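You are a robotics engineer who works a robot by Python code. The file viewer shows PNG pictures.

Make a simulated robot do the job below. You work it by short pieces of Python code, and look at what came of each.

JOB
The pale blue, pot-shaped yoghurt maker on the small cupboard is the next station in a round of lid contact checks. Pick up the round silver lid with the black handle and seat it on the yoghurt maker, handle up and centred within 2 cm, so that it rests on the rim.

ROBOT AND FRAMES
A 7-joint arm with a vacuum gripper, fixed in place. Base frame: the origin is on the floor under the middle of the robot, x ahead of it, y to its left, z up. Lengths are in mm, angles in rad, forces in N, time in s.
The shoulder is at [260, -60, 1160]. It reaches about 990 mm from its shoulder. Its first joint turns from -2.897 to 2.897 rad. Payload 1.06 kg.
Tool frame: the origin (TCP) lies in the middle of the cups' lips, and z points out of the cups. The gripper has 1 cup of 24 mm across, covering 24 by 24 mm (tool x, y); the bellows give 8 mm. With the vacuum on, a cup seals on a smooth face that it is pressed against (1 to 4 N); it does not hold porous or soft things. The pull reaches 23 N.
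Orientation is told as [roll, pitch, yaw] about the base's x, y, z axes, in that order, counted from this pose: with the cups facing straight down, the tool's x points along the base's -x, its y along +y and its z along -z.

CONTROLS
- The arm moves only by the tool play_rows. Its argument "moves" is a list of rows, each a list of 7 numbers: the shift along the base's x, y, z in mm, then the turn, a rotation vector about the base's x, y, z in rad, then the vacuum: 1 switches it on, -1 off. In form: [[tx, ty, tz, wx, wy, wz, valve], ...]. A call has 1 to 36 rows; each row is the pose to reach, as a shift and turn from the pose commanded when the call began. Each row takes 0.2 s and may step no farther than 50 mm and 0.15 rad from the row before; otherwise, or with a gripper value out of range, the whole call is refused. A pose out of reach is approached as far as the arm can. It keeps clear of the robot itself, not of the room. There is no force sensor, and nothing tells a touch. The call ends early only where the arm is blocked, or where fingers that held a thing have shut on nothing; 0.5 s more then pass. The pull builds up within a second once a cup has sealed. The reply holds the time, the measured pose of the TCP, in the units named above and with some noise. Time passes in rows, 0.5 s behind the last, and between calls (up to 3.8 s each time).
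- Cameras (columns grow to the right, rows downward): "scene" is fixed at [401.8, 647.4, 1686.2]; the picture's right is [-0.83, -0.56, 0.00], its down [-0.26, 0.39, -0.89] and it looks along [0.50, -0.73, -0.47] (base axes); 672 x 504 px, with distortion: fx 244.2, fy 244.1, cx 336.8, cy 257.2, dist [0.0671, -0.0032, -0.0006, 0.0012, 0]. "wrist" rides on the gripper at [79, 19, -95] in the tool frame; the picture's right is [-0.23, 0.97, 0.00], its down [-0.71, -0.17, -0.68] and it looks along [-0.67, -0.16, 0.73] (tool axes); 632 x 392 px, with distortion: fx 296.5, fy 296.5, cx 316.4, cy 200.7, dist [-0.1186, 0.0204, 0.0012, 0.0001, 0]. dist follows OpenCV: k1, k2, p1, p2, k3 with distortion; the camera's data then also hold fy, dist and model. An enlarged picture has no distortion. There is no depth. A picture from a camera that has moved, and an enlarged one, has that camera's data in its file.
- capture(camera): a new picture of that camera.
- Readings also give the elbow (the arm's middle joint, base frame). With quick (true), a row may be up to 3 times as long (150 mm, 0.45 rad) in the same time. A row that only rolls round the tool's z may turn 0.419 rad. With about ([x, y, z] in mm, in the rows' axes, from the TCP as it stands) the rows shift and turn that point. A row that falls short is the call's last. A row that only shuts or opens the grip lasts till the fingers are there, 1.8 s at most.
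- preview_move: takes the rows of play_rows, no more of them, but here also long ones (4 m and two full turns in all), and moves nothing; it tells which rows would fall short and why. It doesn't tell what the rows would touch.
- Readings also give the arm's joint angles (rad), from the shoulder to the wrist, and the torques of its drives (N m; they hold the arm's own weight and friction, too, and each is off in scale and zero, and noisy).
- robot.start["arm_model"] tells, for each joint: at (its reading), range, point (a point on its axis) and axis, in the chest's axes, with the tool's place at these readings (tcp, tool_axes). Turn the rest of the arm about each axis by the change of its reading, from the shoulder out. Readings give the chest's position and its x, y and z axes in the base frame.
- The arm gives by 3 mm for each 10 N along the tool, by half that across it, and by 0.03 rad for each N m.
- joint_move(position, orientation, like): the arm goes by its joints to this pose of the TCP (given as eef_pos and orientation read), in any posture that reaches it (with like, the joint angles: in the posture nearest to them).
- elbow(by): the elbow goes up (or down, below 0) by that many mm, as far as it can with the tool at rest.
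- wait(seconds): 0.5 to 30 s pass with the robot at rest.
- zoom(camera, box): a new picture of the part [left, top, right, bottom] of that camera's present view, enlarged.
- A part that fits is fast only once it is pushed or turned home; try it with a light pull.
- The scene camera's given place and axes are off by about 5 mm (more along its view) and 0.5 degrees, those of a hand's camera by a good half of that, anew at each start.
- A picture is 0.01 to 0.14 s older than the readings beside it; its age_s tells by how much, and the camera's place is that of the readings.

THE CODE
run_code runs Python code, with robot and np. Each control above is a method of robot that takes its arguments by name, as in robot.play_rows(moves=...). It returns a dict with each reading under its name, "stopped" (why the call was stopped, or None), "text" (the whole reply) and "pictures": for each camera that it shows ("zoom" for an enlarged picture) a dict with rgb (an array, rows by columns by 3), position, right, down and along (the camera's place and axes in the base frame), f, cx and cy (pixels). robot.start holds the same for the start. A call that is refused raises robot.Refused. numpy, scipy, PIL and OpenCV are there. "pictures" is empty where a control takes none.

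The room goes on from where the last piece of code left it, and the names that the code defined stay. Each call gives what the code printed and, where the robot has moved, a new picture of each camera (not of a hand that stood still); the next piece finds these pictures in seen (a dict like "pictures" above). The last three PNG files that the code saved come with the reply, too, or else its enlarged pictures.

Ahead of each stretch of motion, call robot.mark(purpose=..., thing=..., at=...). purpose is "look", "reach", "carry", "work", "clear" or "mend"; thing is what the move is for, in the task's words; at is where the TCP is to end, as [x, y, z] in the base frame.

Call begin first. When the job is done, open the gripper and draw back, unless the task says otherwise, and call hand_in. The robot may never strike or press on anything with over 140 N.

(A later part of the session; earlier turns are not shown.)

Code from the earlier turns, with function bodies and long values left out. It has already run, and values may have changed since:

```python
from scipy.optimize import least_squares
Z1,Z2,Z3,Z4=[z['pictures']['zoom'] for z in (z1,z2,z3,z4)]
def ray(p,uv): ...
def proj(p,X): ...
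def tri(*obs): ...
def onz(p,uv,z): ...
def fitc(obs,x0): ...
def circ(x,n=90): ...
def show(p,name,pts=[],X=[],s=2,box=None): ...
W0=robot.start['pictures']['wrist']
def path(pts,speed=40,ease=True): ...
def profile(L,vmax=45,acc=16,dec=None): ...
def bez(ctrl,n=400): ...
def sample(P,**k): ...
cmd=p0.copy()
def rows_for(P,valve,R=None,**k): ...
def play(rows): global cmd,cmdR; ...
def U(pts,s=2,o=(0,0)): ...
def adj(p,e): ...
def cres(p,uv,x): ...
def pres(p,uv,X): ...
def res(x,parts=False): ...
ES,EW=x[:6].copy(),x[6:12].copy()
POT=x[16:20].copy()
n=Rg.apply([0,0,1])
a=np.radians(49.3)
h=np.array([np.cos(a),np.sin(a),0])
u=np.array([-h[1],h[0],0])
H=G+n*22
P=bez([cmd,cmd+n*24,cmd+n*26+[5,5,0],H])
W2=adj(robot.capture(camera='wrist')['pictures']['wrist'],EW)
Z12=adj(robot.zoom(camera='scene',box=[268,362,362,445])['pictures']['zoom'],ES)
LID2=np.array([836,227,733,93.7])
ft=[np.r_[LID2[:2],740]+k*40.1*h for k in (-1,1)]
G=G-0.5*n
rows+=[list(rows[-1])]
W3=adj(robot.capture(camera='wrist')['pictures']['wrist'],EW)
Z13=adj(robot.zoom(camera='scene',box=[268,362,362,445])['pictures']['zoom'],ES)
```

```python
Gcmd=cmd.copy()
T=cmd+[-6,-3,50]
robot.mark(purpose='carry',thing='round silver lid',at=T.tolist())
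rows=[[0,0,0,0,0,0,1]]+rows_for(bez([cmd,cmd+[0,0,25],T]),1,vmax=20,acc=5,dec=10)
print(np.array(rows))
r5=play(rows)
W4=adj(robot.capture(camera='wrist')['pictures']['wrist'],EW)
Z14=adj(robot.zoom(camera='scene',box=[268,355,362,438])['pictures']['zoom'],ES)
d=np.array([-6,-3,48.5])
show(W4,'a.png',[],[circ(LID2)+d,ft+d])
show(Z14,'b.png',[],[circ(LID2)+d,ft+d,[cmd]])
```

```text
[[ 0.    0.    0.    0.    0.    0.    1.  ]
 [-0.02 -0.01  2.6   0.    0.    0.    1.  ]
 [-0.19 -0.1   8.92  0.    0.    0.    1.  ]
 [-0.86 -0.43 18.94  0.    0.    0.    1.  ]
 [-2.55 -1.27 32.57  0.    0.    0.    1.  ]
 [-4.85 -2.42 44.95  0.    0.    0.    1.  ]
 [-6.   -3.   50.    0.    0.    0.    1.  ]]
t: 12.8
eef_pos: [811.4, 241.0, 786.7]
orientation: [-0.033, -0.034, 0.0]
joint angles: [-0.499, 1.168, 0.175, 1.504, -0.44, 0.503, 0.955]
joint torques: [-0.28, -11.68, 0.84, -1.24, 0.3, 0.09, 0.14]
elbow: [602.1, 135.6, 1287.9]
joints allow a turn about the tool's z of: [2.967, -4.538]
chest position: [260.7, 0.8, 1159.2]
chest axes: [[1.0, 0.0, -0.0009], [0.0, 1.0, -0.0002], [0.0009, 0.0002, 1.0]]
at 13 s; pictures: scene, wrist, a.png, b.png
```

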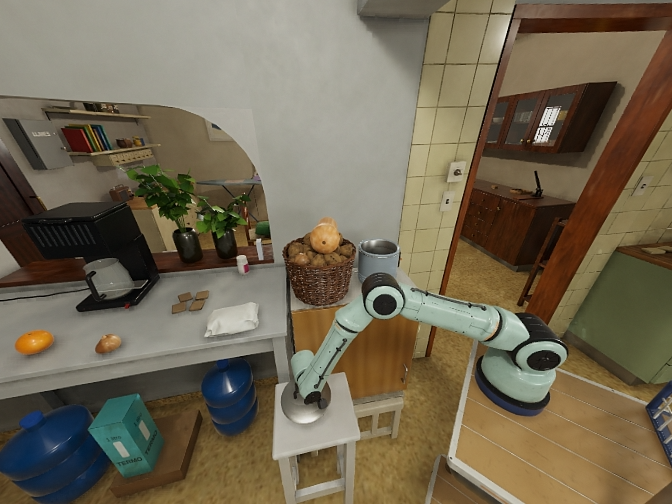

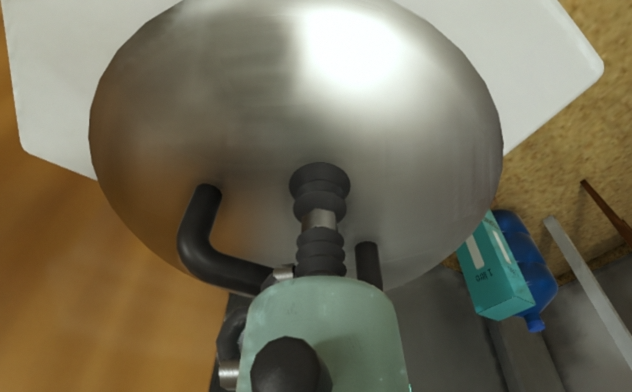

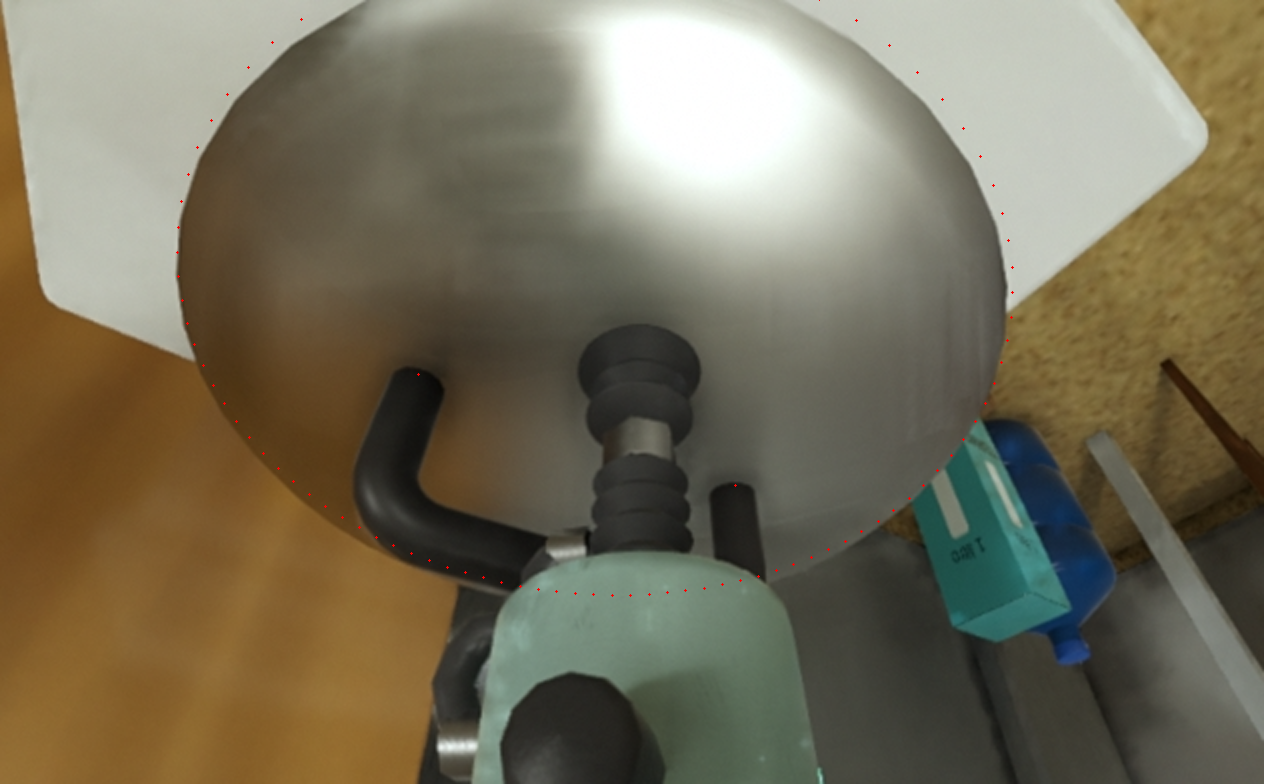

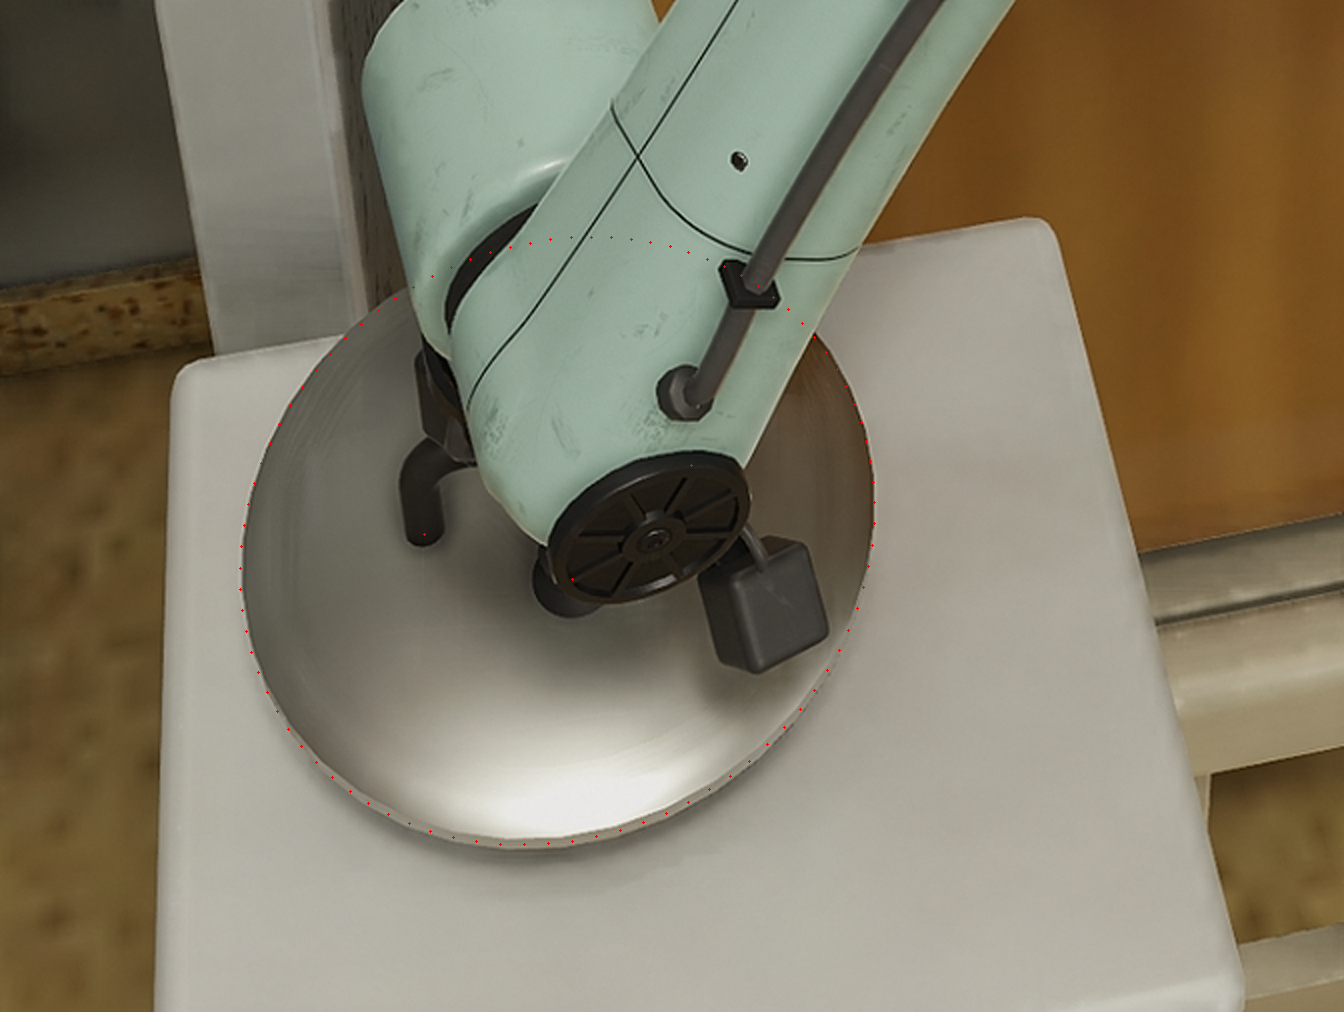

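```python
offL=np.array([18.3,-16,-5.0])
HP=np.r_[POT[:2],1243.]-offL
P=bez([cmd,[730,200,1060],[560,-30,1360],[745,-290,1320],HP])
C=P+offL
bk=np.array([1000,-108,1220,160.]);sq=np.array([930,-40,1320.])
def clr(c,ctr,r,ztop):
    dh=np.linalg.norm(c[:,:2]-ctr[:2],axis=1)-r-94;dz=c[:,2]-15-ztop
    return np.hypot(np.maximum(dh,0),np.maximum(dz,0))
print('basket',clr(C,bk,160,1240)[::25]);print('squash',clr(C,sq,65,1390)[::25]);print('pot',clr(C,POT,97,1199)[::25])
dh=(922-(C[:,0]-C[:,1]))/2**.5-94;print('cupb',np.hypot(np.maximum(dh,0),np.maximum(C[:,2]-1020,0))[::25])
rows=rows_for(P,1,vmax=42,acc=9,dec=7);print(len(rows),HP)
print(robot.preview_move(moves=rows)['text'])
show(adj(W0,EW),'a.png',[],[circ(bk),circ([*sq,65],30)])
Z15=adj(robot.zoom(camera='scene',box=[265,200,445,335])['pictures']['zoom'],ES)
show(Z15,'b.png',[],[circ(bk),circ([*sq,65],30),circ(POT)])
```

```text
basket [118.41 116.79 111.56 103.73  94.2   83.71  72.92  62.44  52.84  44.69
  42.31  44.43  44.9   41.84  35.82  29.28]
squash [122.73 118.48 110.84 101.44  91.76  83.11  76.65  73.28  73.64  77.93
  85.91  96.79 109.39 122.11 133.1  140.29]
pot [351.84 337.59 316.42 289.54 257.95 222.48 183.86 142.73 100.69  68.67
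  59.78  69.27  72.37  68.75  59.34  45.37]
cupb [128.88 134.52 135.72 131.72 124.58 133.81 155.9  182.54 209.34 234.28
 252.72 263.27 266.37 262.75 253.34 239.37]
26 [ 800.18 -303.21 1248.  ]
every row is in reach
at 13 s; pictures: scene, wrist, a.png, b.png
```

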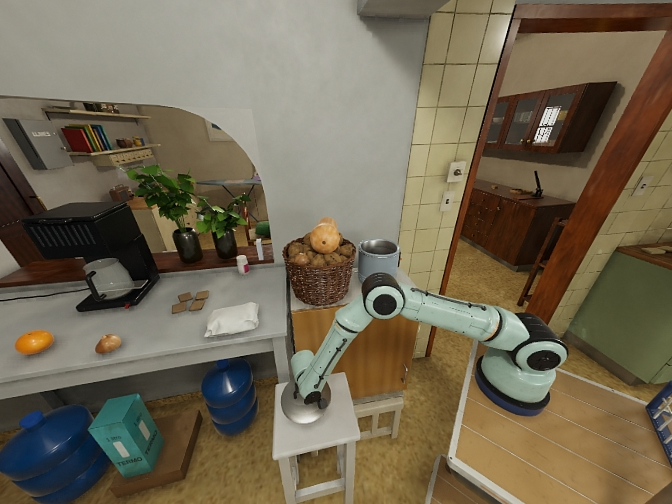

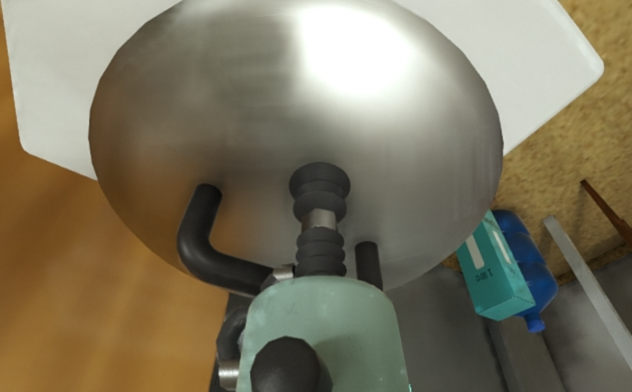

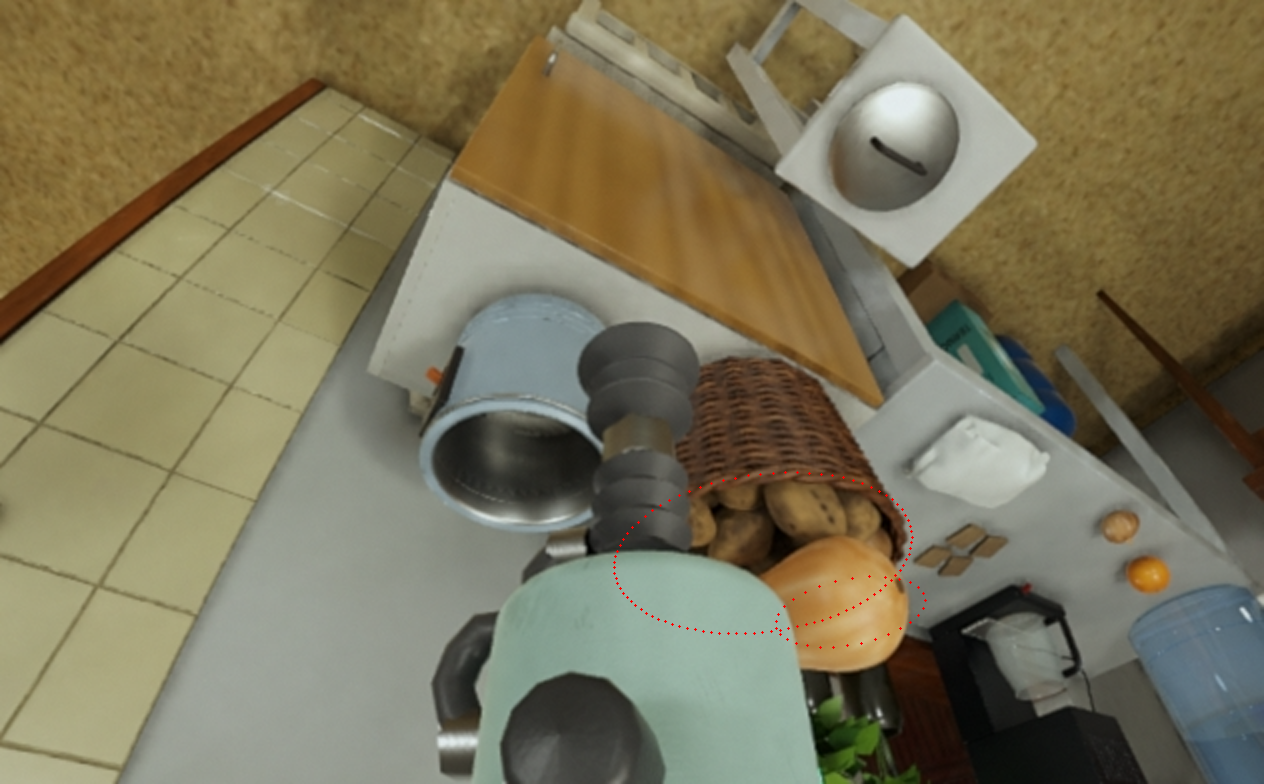

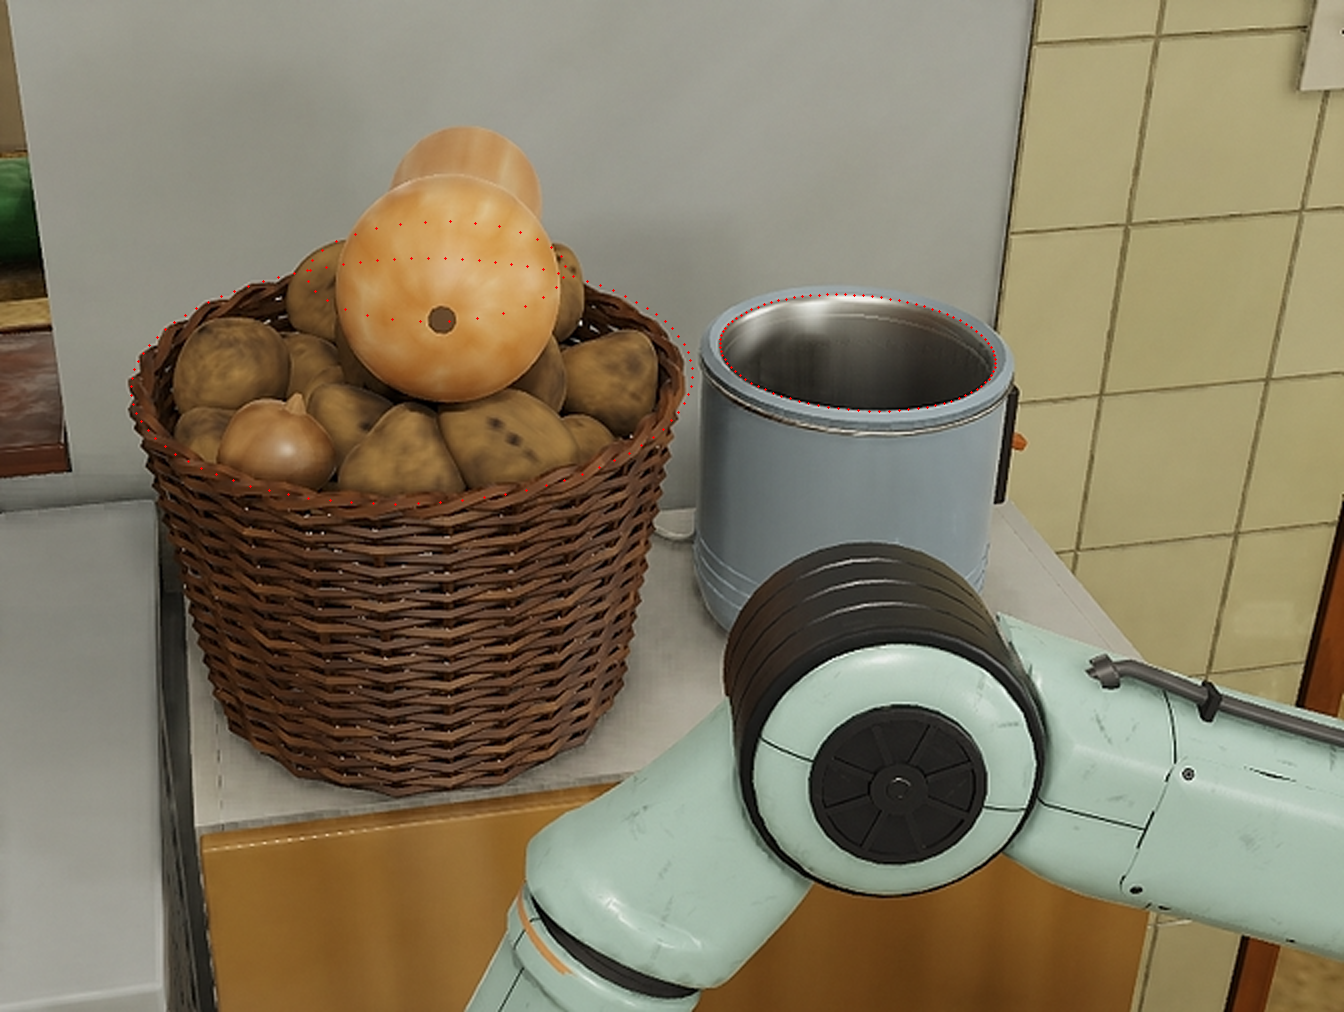

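```python
P=bez([cmd,[730,200,1060],[550,-30,1360],[735,-300,1320],HP])
rows=rows_for(P,1,vmax=42,acc=9,dec=7)
robot.mark(purpose='carry',thing='round silver lid',at=HP.tolist())
r6=play(rows)
W5=adj(robot.capture(camera='wrist')['pictures']['wrist'],EW)
Z16r=robot.zoom(camera='scene',box=[335,200,425,280])['pictures']['zoom'];Z16=adj(Z16r,ES)
Lc=np.r_[cmd+offL,93.7]
show(W5,'a.png',[],[circ(Lc),circ(POT),circ(POT+[0,0,0,12])])
show(Z16,'b.png',[],[circ(Lc),circ(POT),[cmd]])
print(seen['wrist']['position'])
```

```text
t: 19.1
eef_pos: [801.2, -300.7, 1250.4]
orientation: [-0.033, -0.034, 0.0]
joint angles: [0.286, 0.449, -0.017, 1.414, -0.012, 1.236, -0.3]
joint torques: [-0.62, -7.05, -0.13, -1.23, 0.53, 0.0, 0.13]
elbow: [464.9, -120.1, 1512.3]
joints allow a turn about the tool's z of: [3.84, -2.967]
chest position: [260.9, -0.2, 1158.7]
chest axes: [[1.0, 0.0, -0.0008], [0.0, 1.0, 0.0002], [0.0008, -0.0002, 1.0]]
[729.7 261.9 879.4]
at 19 s; pictures: scene, wrist, a.png, b.png
```

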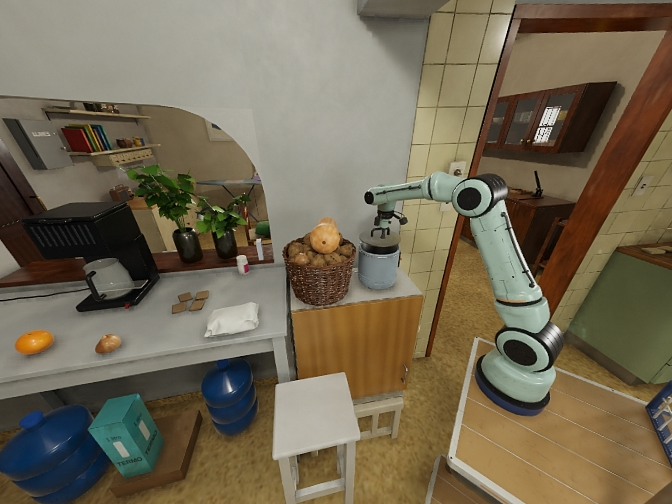

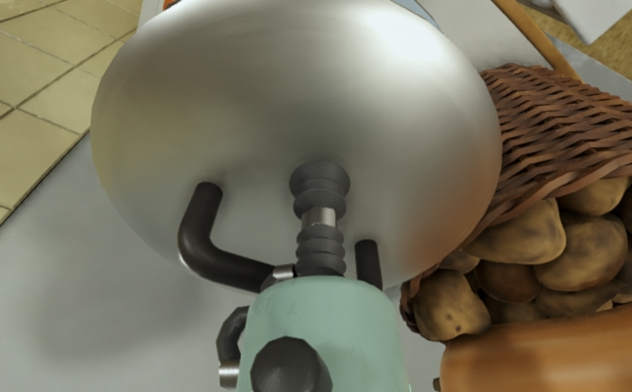

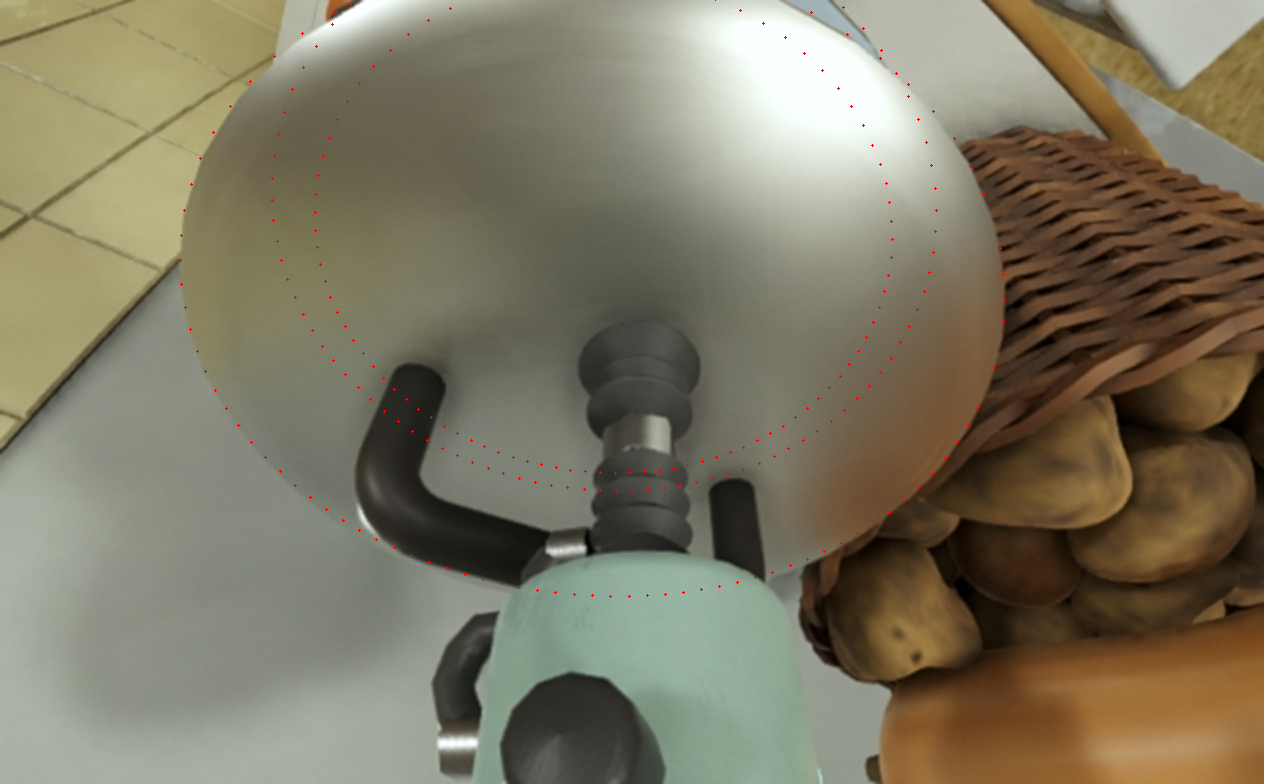

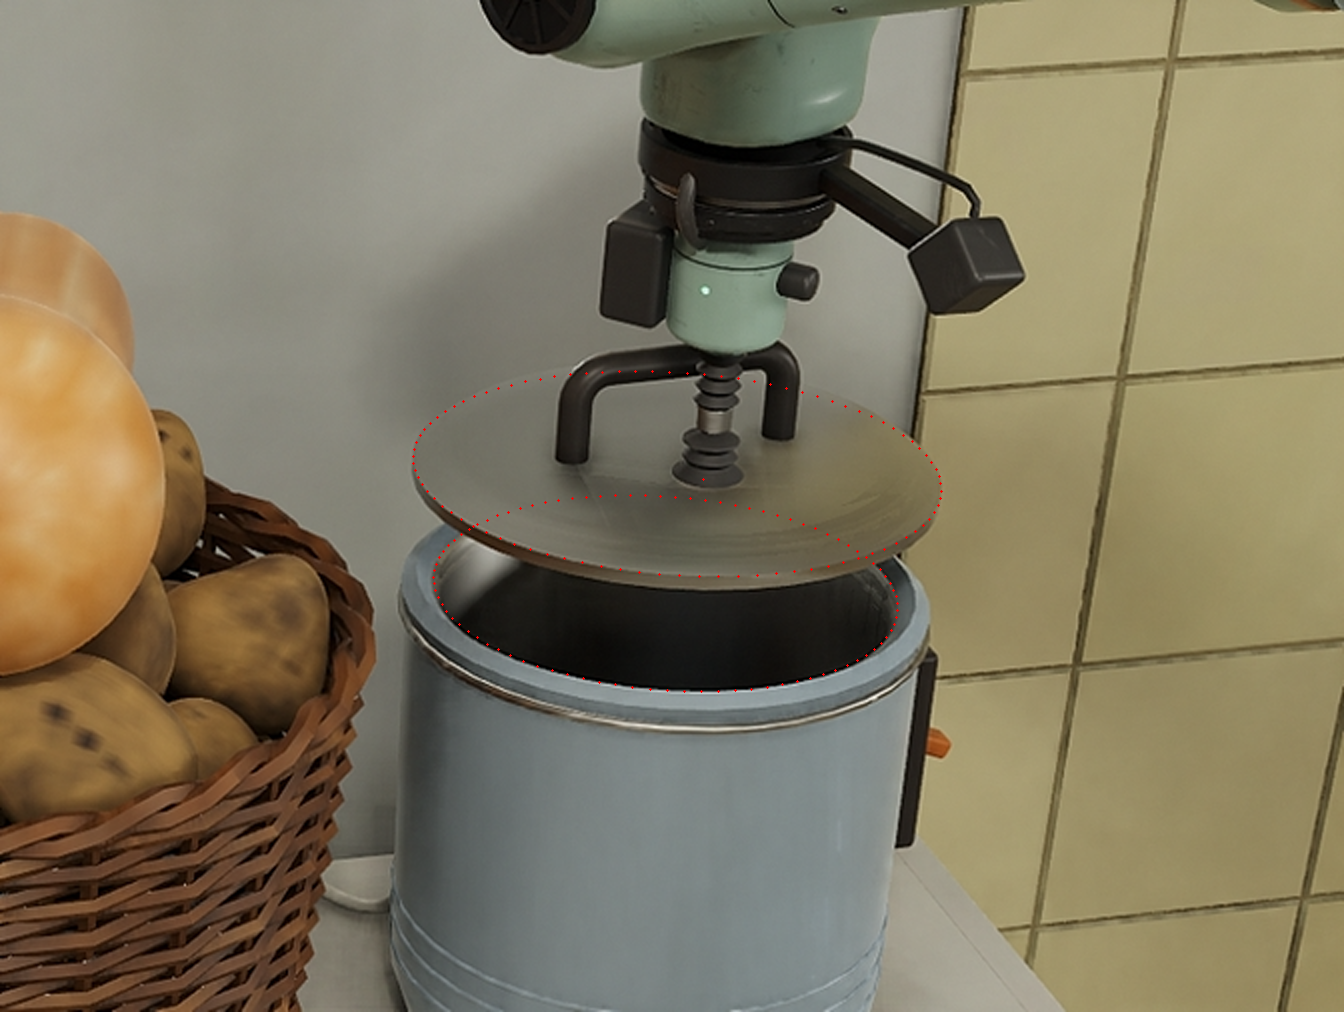

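```python
Z17=adj(robot.zoom(camera='wrist',box=[370,0,470,60])['pictures']['zoom'],EW)
s2=adj(Z2,ES);w4=adj(Z4,EW)
# the chrome band below the rim, fitted in the start pictures
band2=U([(100,385),(180,463),(300,520),(450,560),(600,580),(760,581),(900,559),(1020,520),(1100,465)],4,(180,80))
band4=U([(240,137),(330,100),(430,77),(540,72),(660,82),(780,115),(880,155),(935,187),(170,183)],4,(170,150))
r=least_squares(lambda y:np.r_[cres(s2,band2,[*POT[:2],*y]),cres(w4,band4,[*POT[:2],*y])],[1190,96]);print(r.x,r.fun)
BAND=np.r_[POT[:2],r.x]
top2=U([(110,270),(135,335),(200,405),(300,465),(450,515),(650,545),(850,533),(1000,484),(1100,410),(550,88),(300,118),(800,115)],4,(180,80))
top4=U([(300,133),(400,112),(520,103),(640,112),(760,140),(880,188),(660,791),(500,776),(350,727),(180,605)],4,(170,150))
r=least_squares(lambda y:np.r_[cres(s2,top2,[*POT[:2],*y]),cres(w4,top4,[*POT[:2],*y])],[1196,94]);print(r.x,r.fun)
show(Z17,'a.png',[],[circ(BAND,360),circ(POT,360),circ(Lc,180)])
print(Z17['position'],r6['eef_pos'])
```

```text
[1186.12   94.63] [ 1.16  1.3   0.71  0.04 -0.    0.1  -0.71 -0.23  0.31  0.05  0.04  0.27
 -0.16 -0.14 -1.07 -0.87 -1.01  0.22]
[1195.51   94.95] [-3.76 -5.41 -4.18 -1.44  1.23  3.89  3.02 -0.42 -1.94  2.45  0.24  3.16
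  2.06  1.47  1.34  1.18  0.72  0.46  0.42  0.57 -0.84 -4.21]
[ 719.94 -283.11 1339.91] [801.2, -300.7, 1250.4]
at 19 s; pictures: a.png
```

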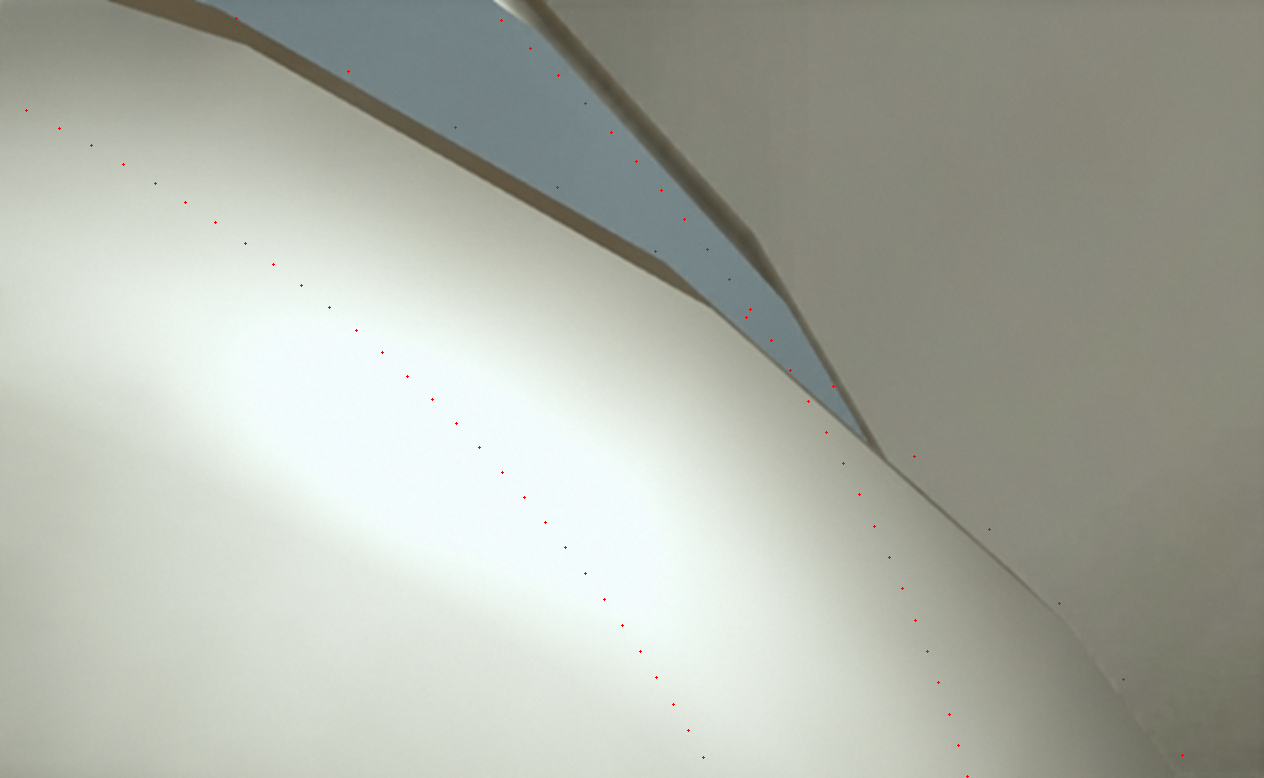

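```python
T=cmd+[-1,1,-45]
robot.mark(purpose='carry',thing='round silver lid',at=T.tolist())
rows=rows_for(bez([cmd,cmd+[-1,1,-15],T]),1,vmax=14,acc=9,dec=3)
print(np.array(rows)[:,2])
r7=play(rows)
W6=adj(robot.capture(camera='wrist')['pictures']['wrist'],EW)
Z18=adj(robot.zoom(camera='scene',box=[335,200,425,280])['pictures']['zoom'],ES)
Lc=np.r_[cmd+offL,93.7]
show(W6,'a.png',[],[circ(Lc)])
show(Z18,'b.png',[],[circ(Lc),[cmd]])
```

```text
[ -6.06 -19.54 -30.25 -38.06 -42.97 -45.  ]
t: 20.5
eef_pos: [798.8, -300.0, 1205.7]
orientation: [-0.03, -0.037, 0.001]
joint angles: [0.281, 0.471, -0.024, 1.499, -0.01, 1.126, -0.3]
joint torques: [-1.88, -4.29, 1.2, 0.47, 1.14, -0.04, 0.17]
elbow: [475.9, -124.1, 1511.1]
joints allow a turn about the tool's z of: [3.84, -3.491]
chest position: [260.7, -0.2, 1158.8]
chest axes: [[1.0, 0.0, -0.0006], [0.0, 1.0, 0.0002], [0.0006, -0.0002, 1.0]]
at 21 s; pictures: scene, wrist, a.png, b.png
```

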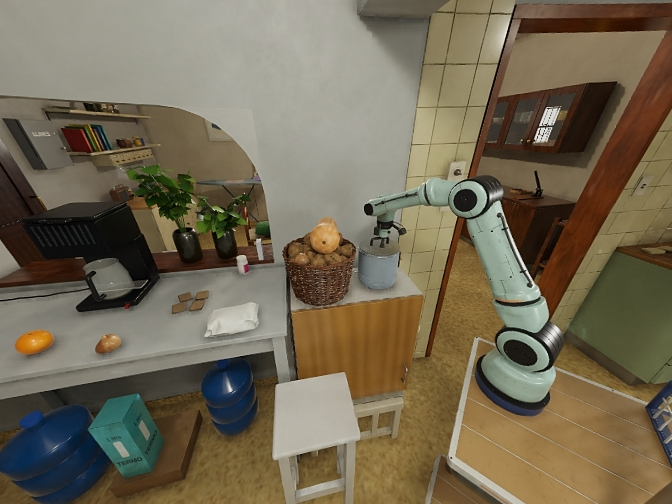

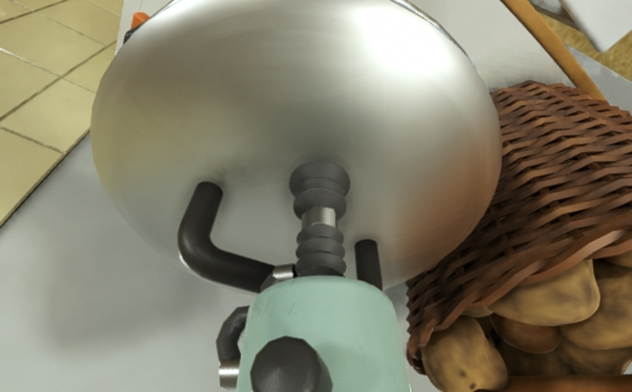

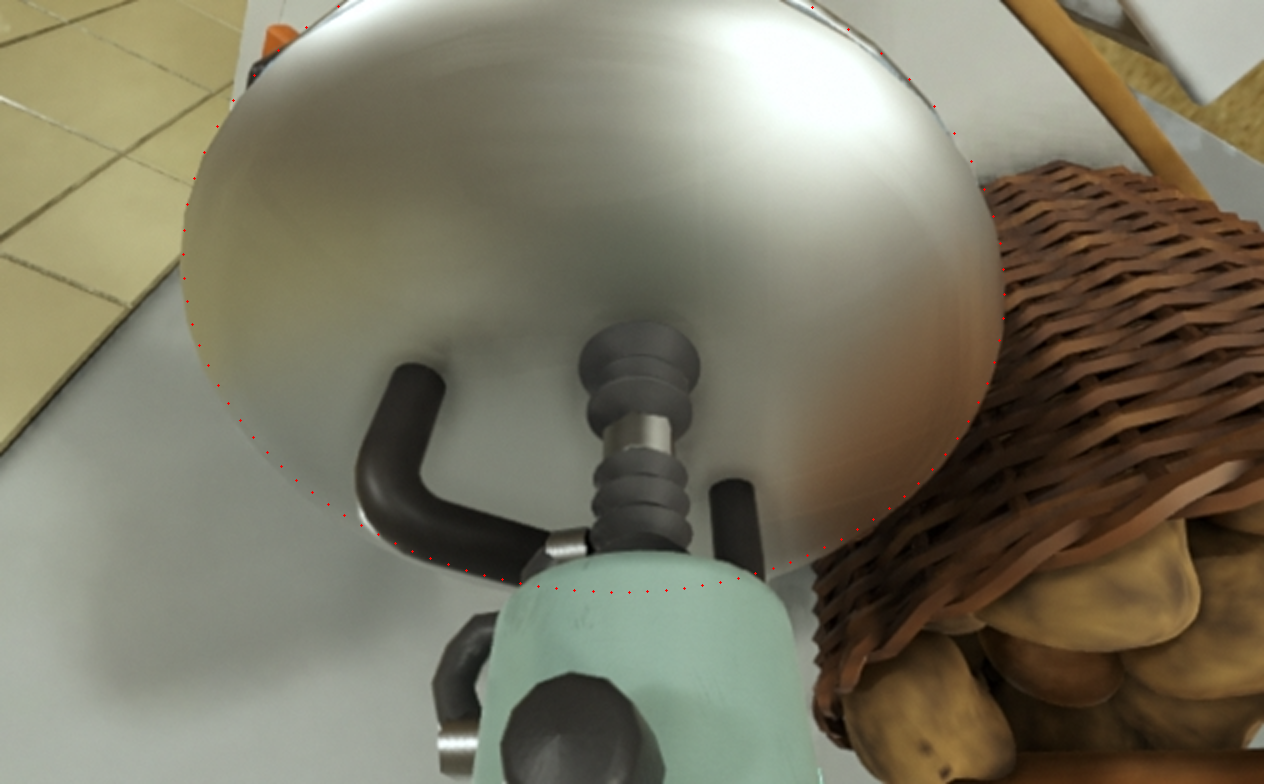

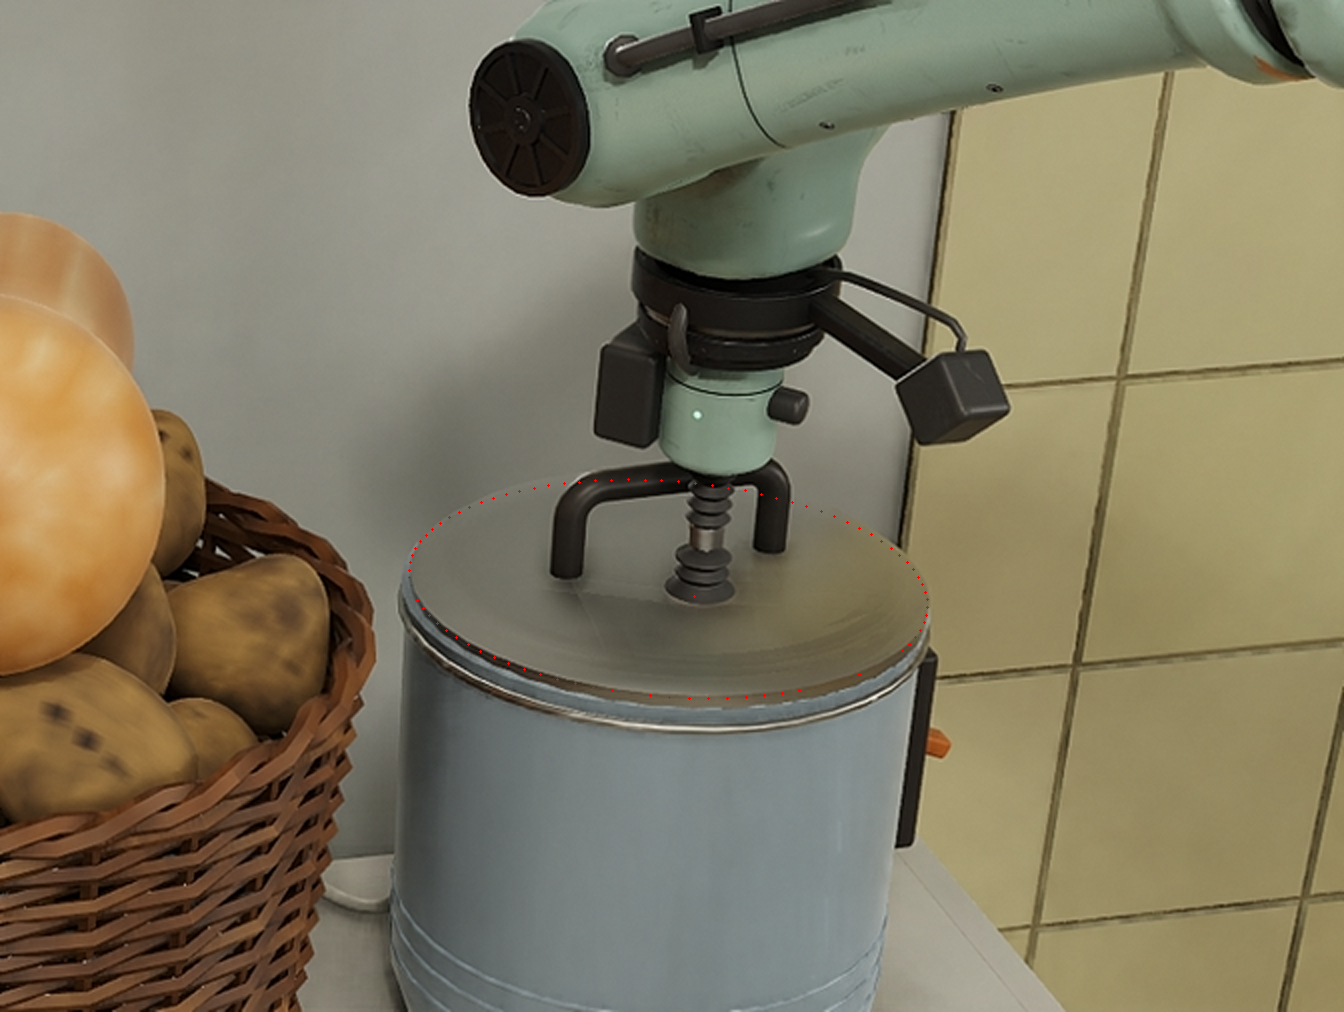

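```python
T=cmd+[-75,35,130]
robot.mark(purpose='clear',thing='round silver lid',at=T.tolist())
rows=[[0,0,0,0,0,0,-1]]*3+rows_for(bez([cmd,cmd+n*80,T]),-1,vmax=36,acc=7,dec=14)
r8=play(rows)
W7=adj(robot.capture(camera='wrist')['pictures']['wrist'],EW)
Z19=adj(robot.zoom(camera='scene',box=[335,222,425,302])['pictures']['zoom'],ES)
Z20=adj(robot.zoom(camera='scene',box=[265,200,445,335])['pictures']['zoom'],ES)
ref=np.r_[POT[:2],1199.5,93.7]
show(W7,'a.png',[],[circ(ref)])
show(Z19,'b.png',[],[circ(ref)])
show(Z20,'c.png')
```

```text
t: 23.6
eef_pos: [725.8, -264.6, 1334.8]
orientation: [-0.031, -0.034, 0.001]
joint angles: [0.255, 0.211, -0.024, 1.534, -0.016, 1.353, -0.276]
joint torques: [-0.24, -12.29, -0.85, -12.06, -0.92, -0.09, 0.1]
elbow: [381.5, -90.0, 1555.7]
joints allow a turn about the tool's z of: [3.316, -2.793]
chest position: [261.2, -0.4, 1158.6]
chest axes: [[1.0, 0.0, -0.0011], [0.0, 1.0, 0.0005], [0.0011, -0.0005, 1.0]]
at 24 s; pictures: scene, wrist, a.png, b.png, c.png
```

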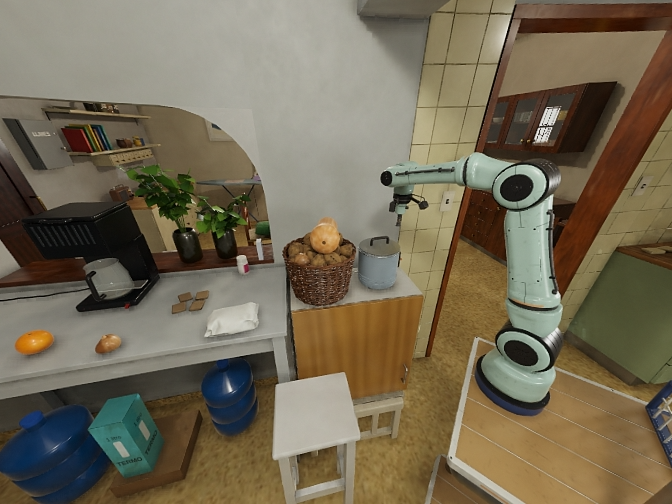

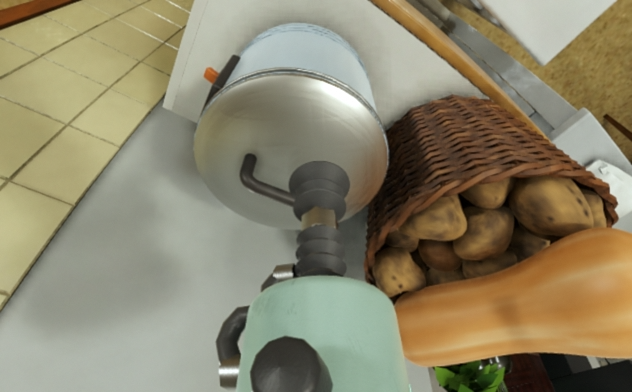

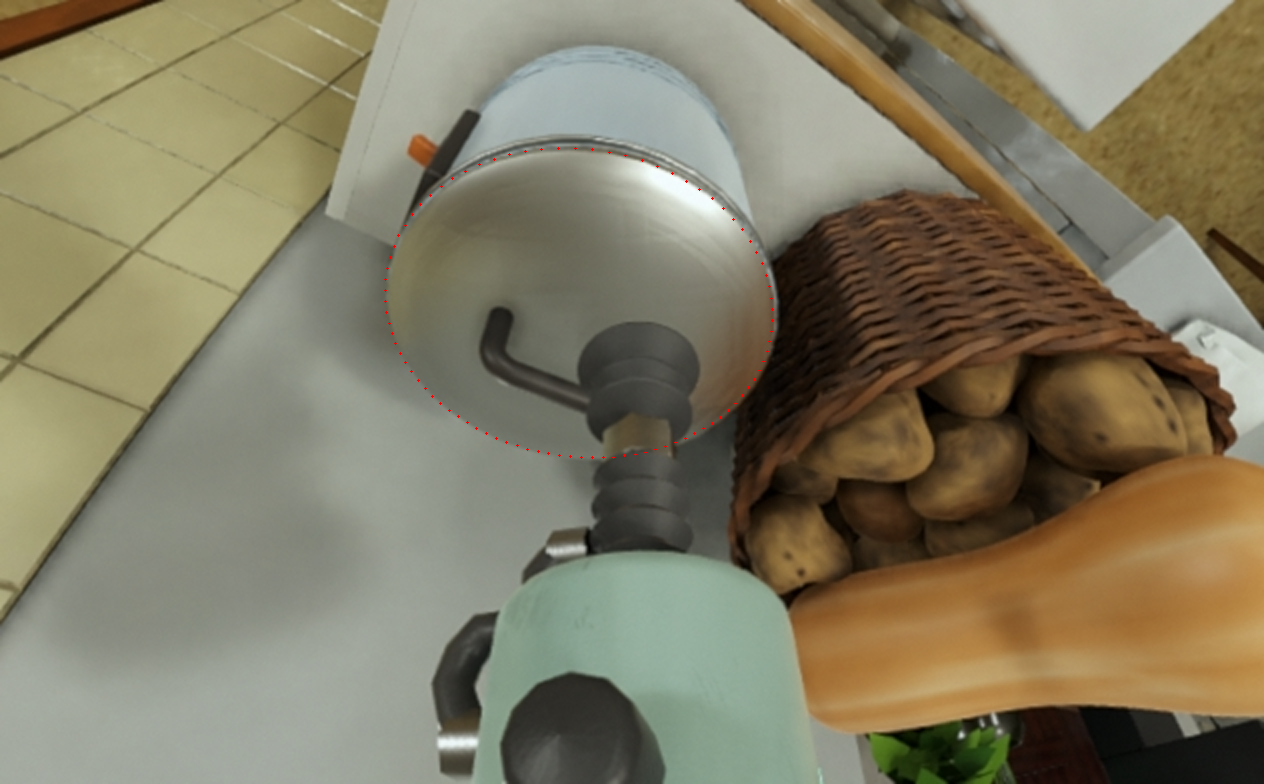

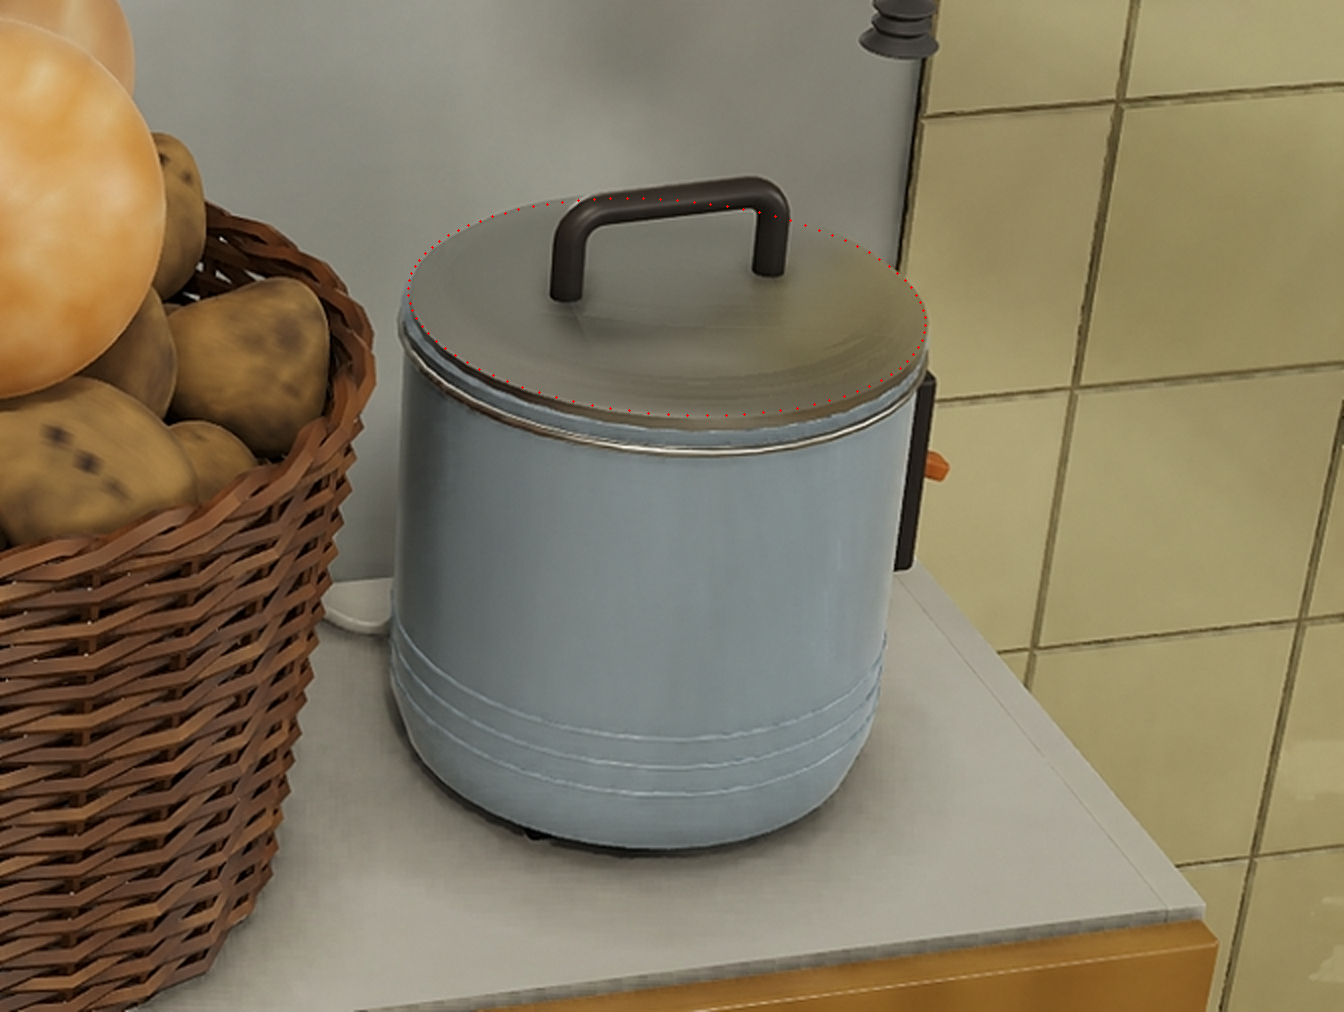

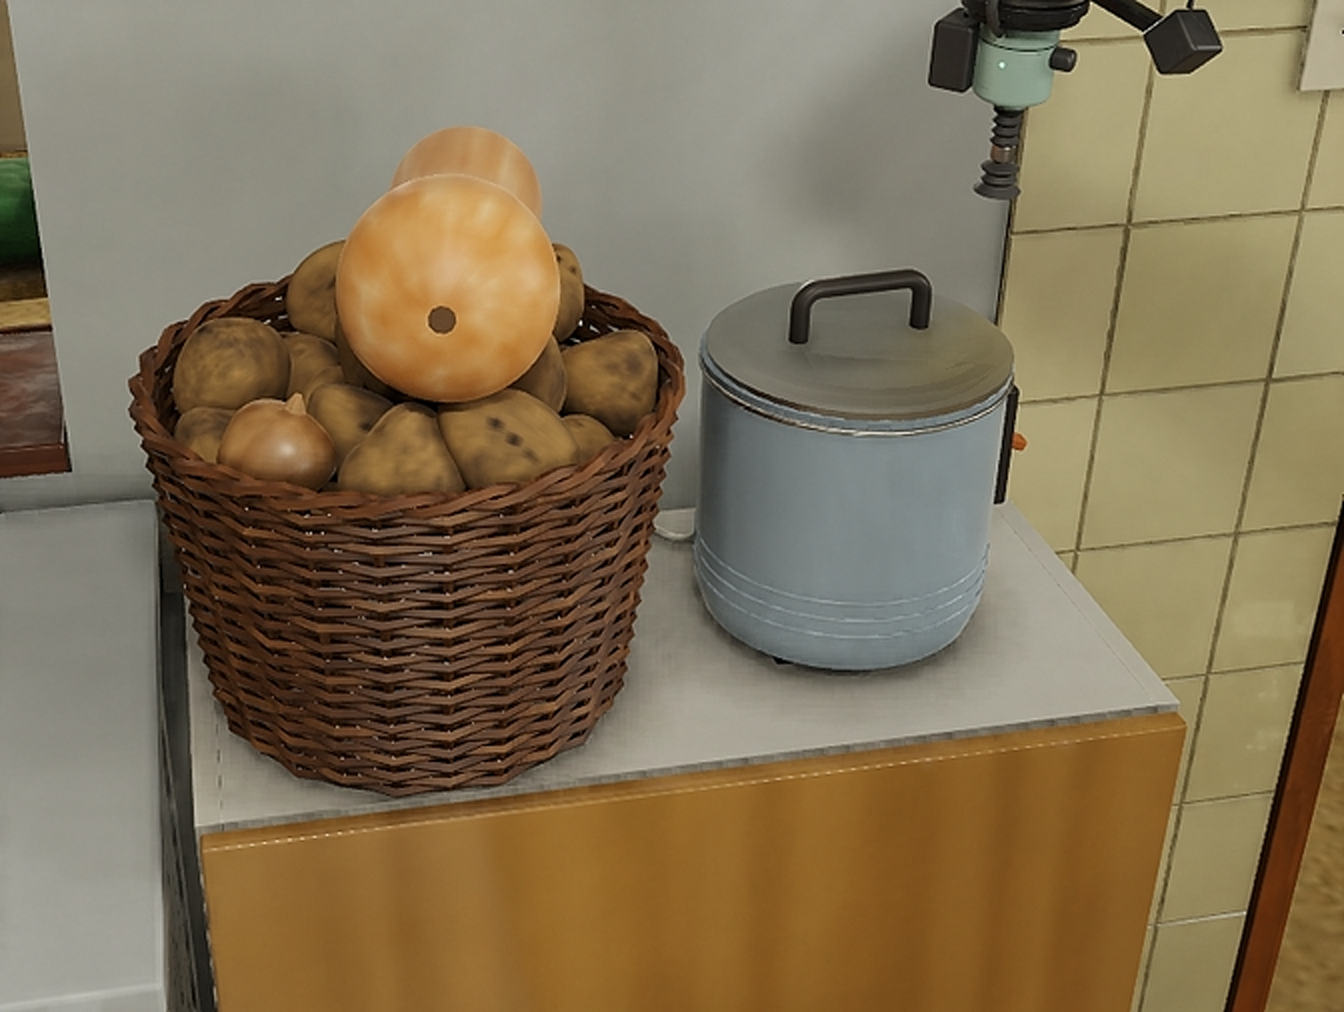

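Request:
hand_in()

```text
Handed in.
```

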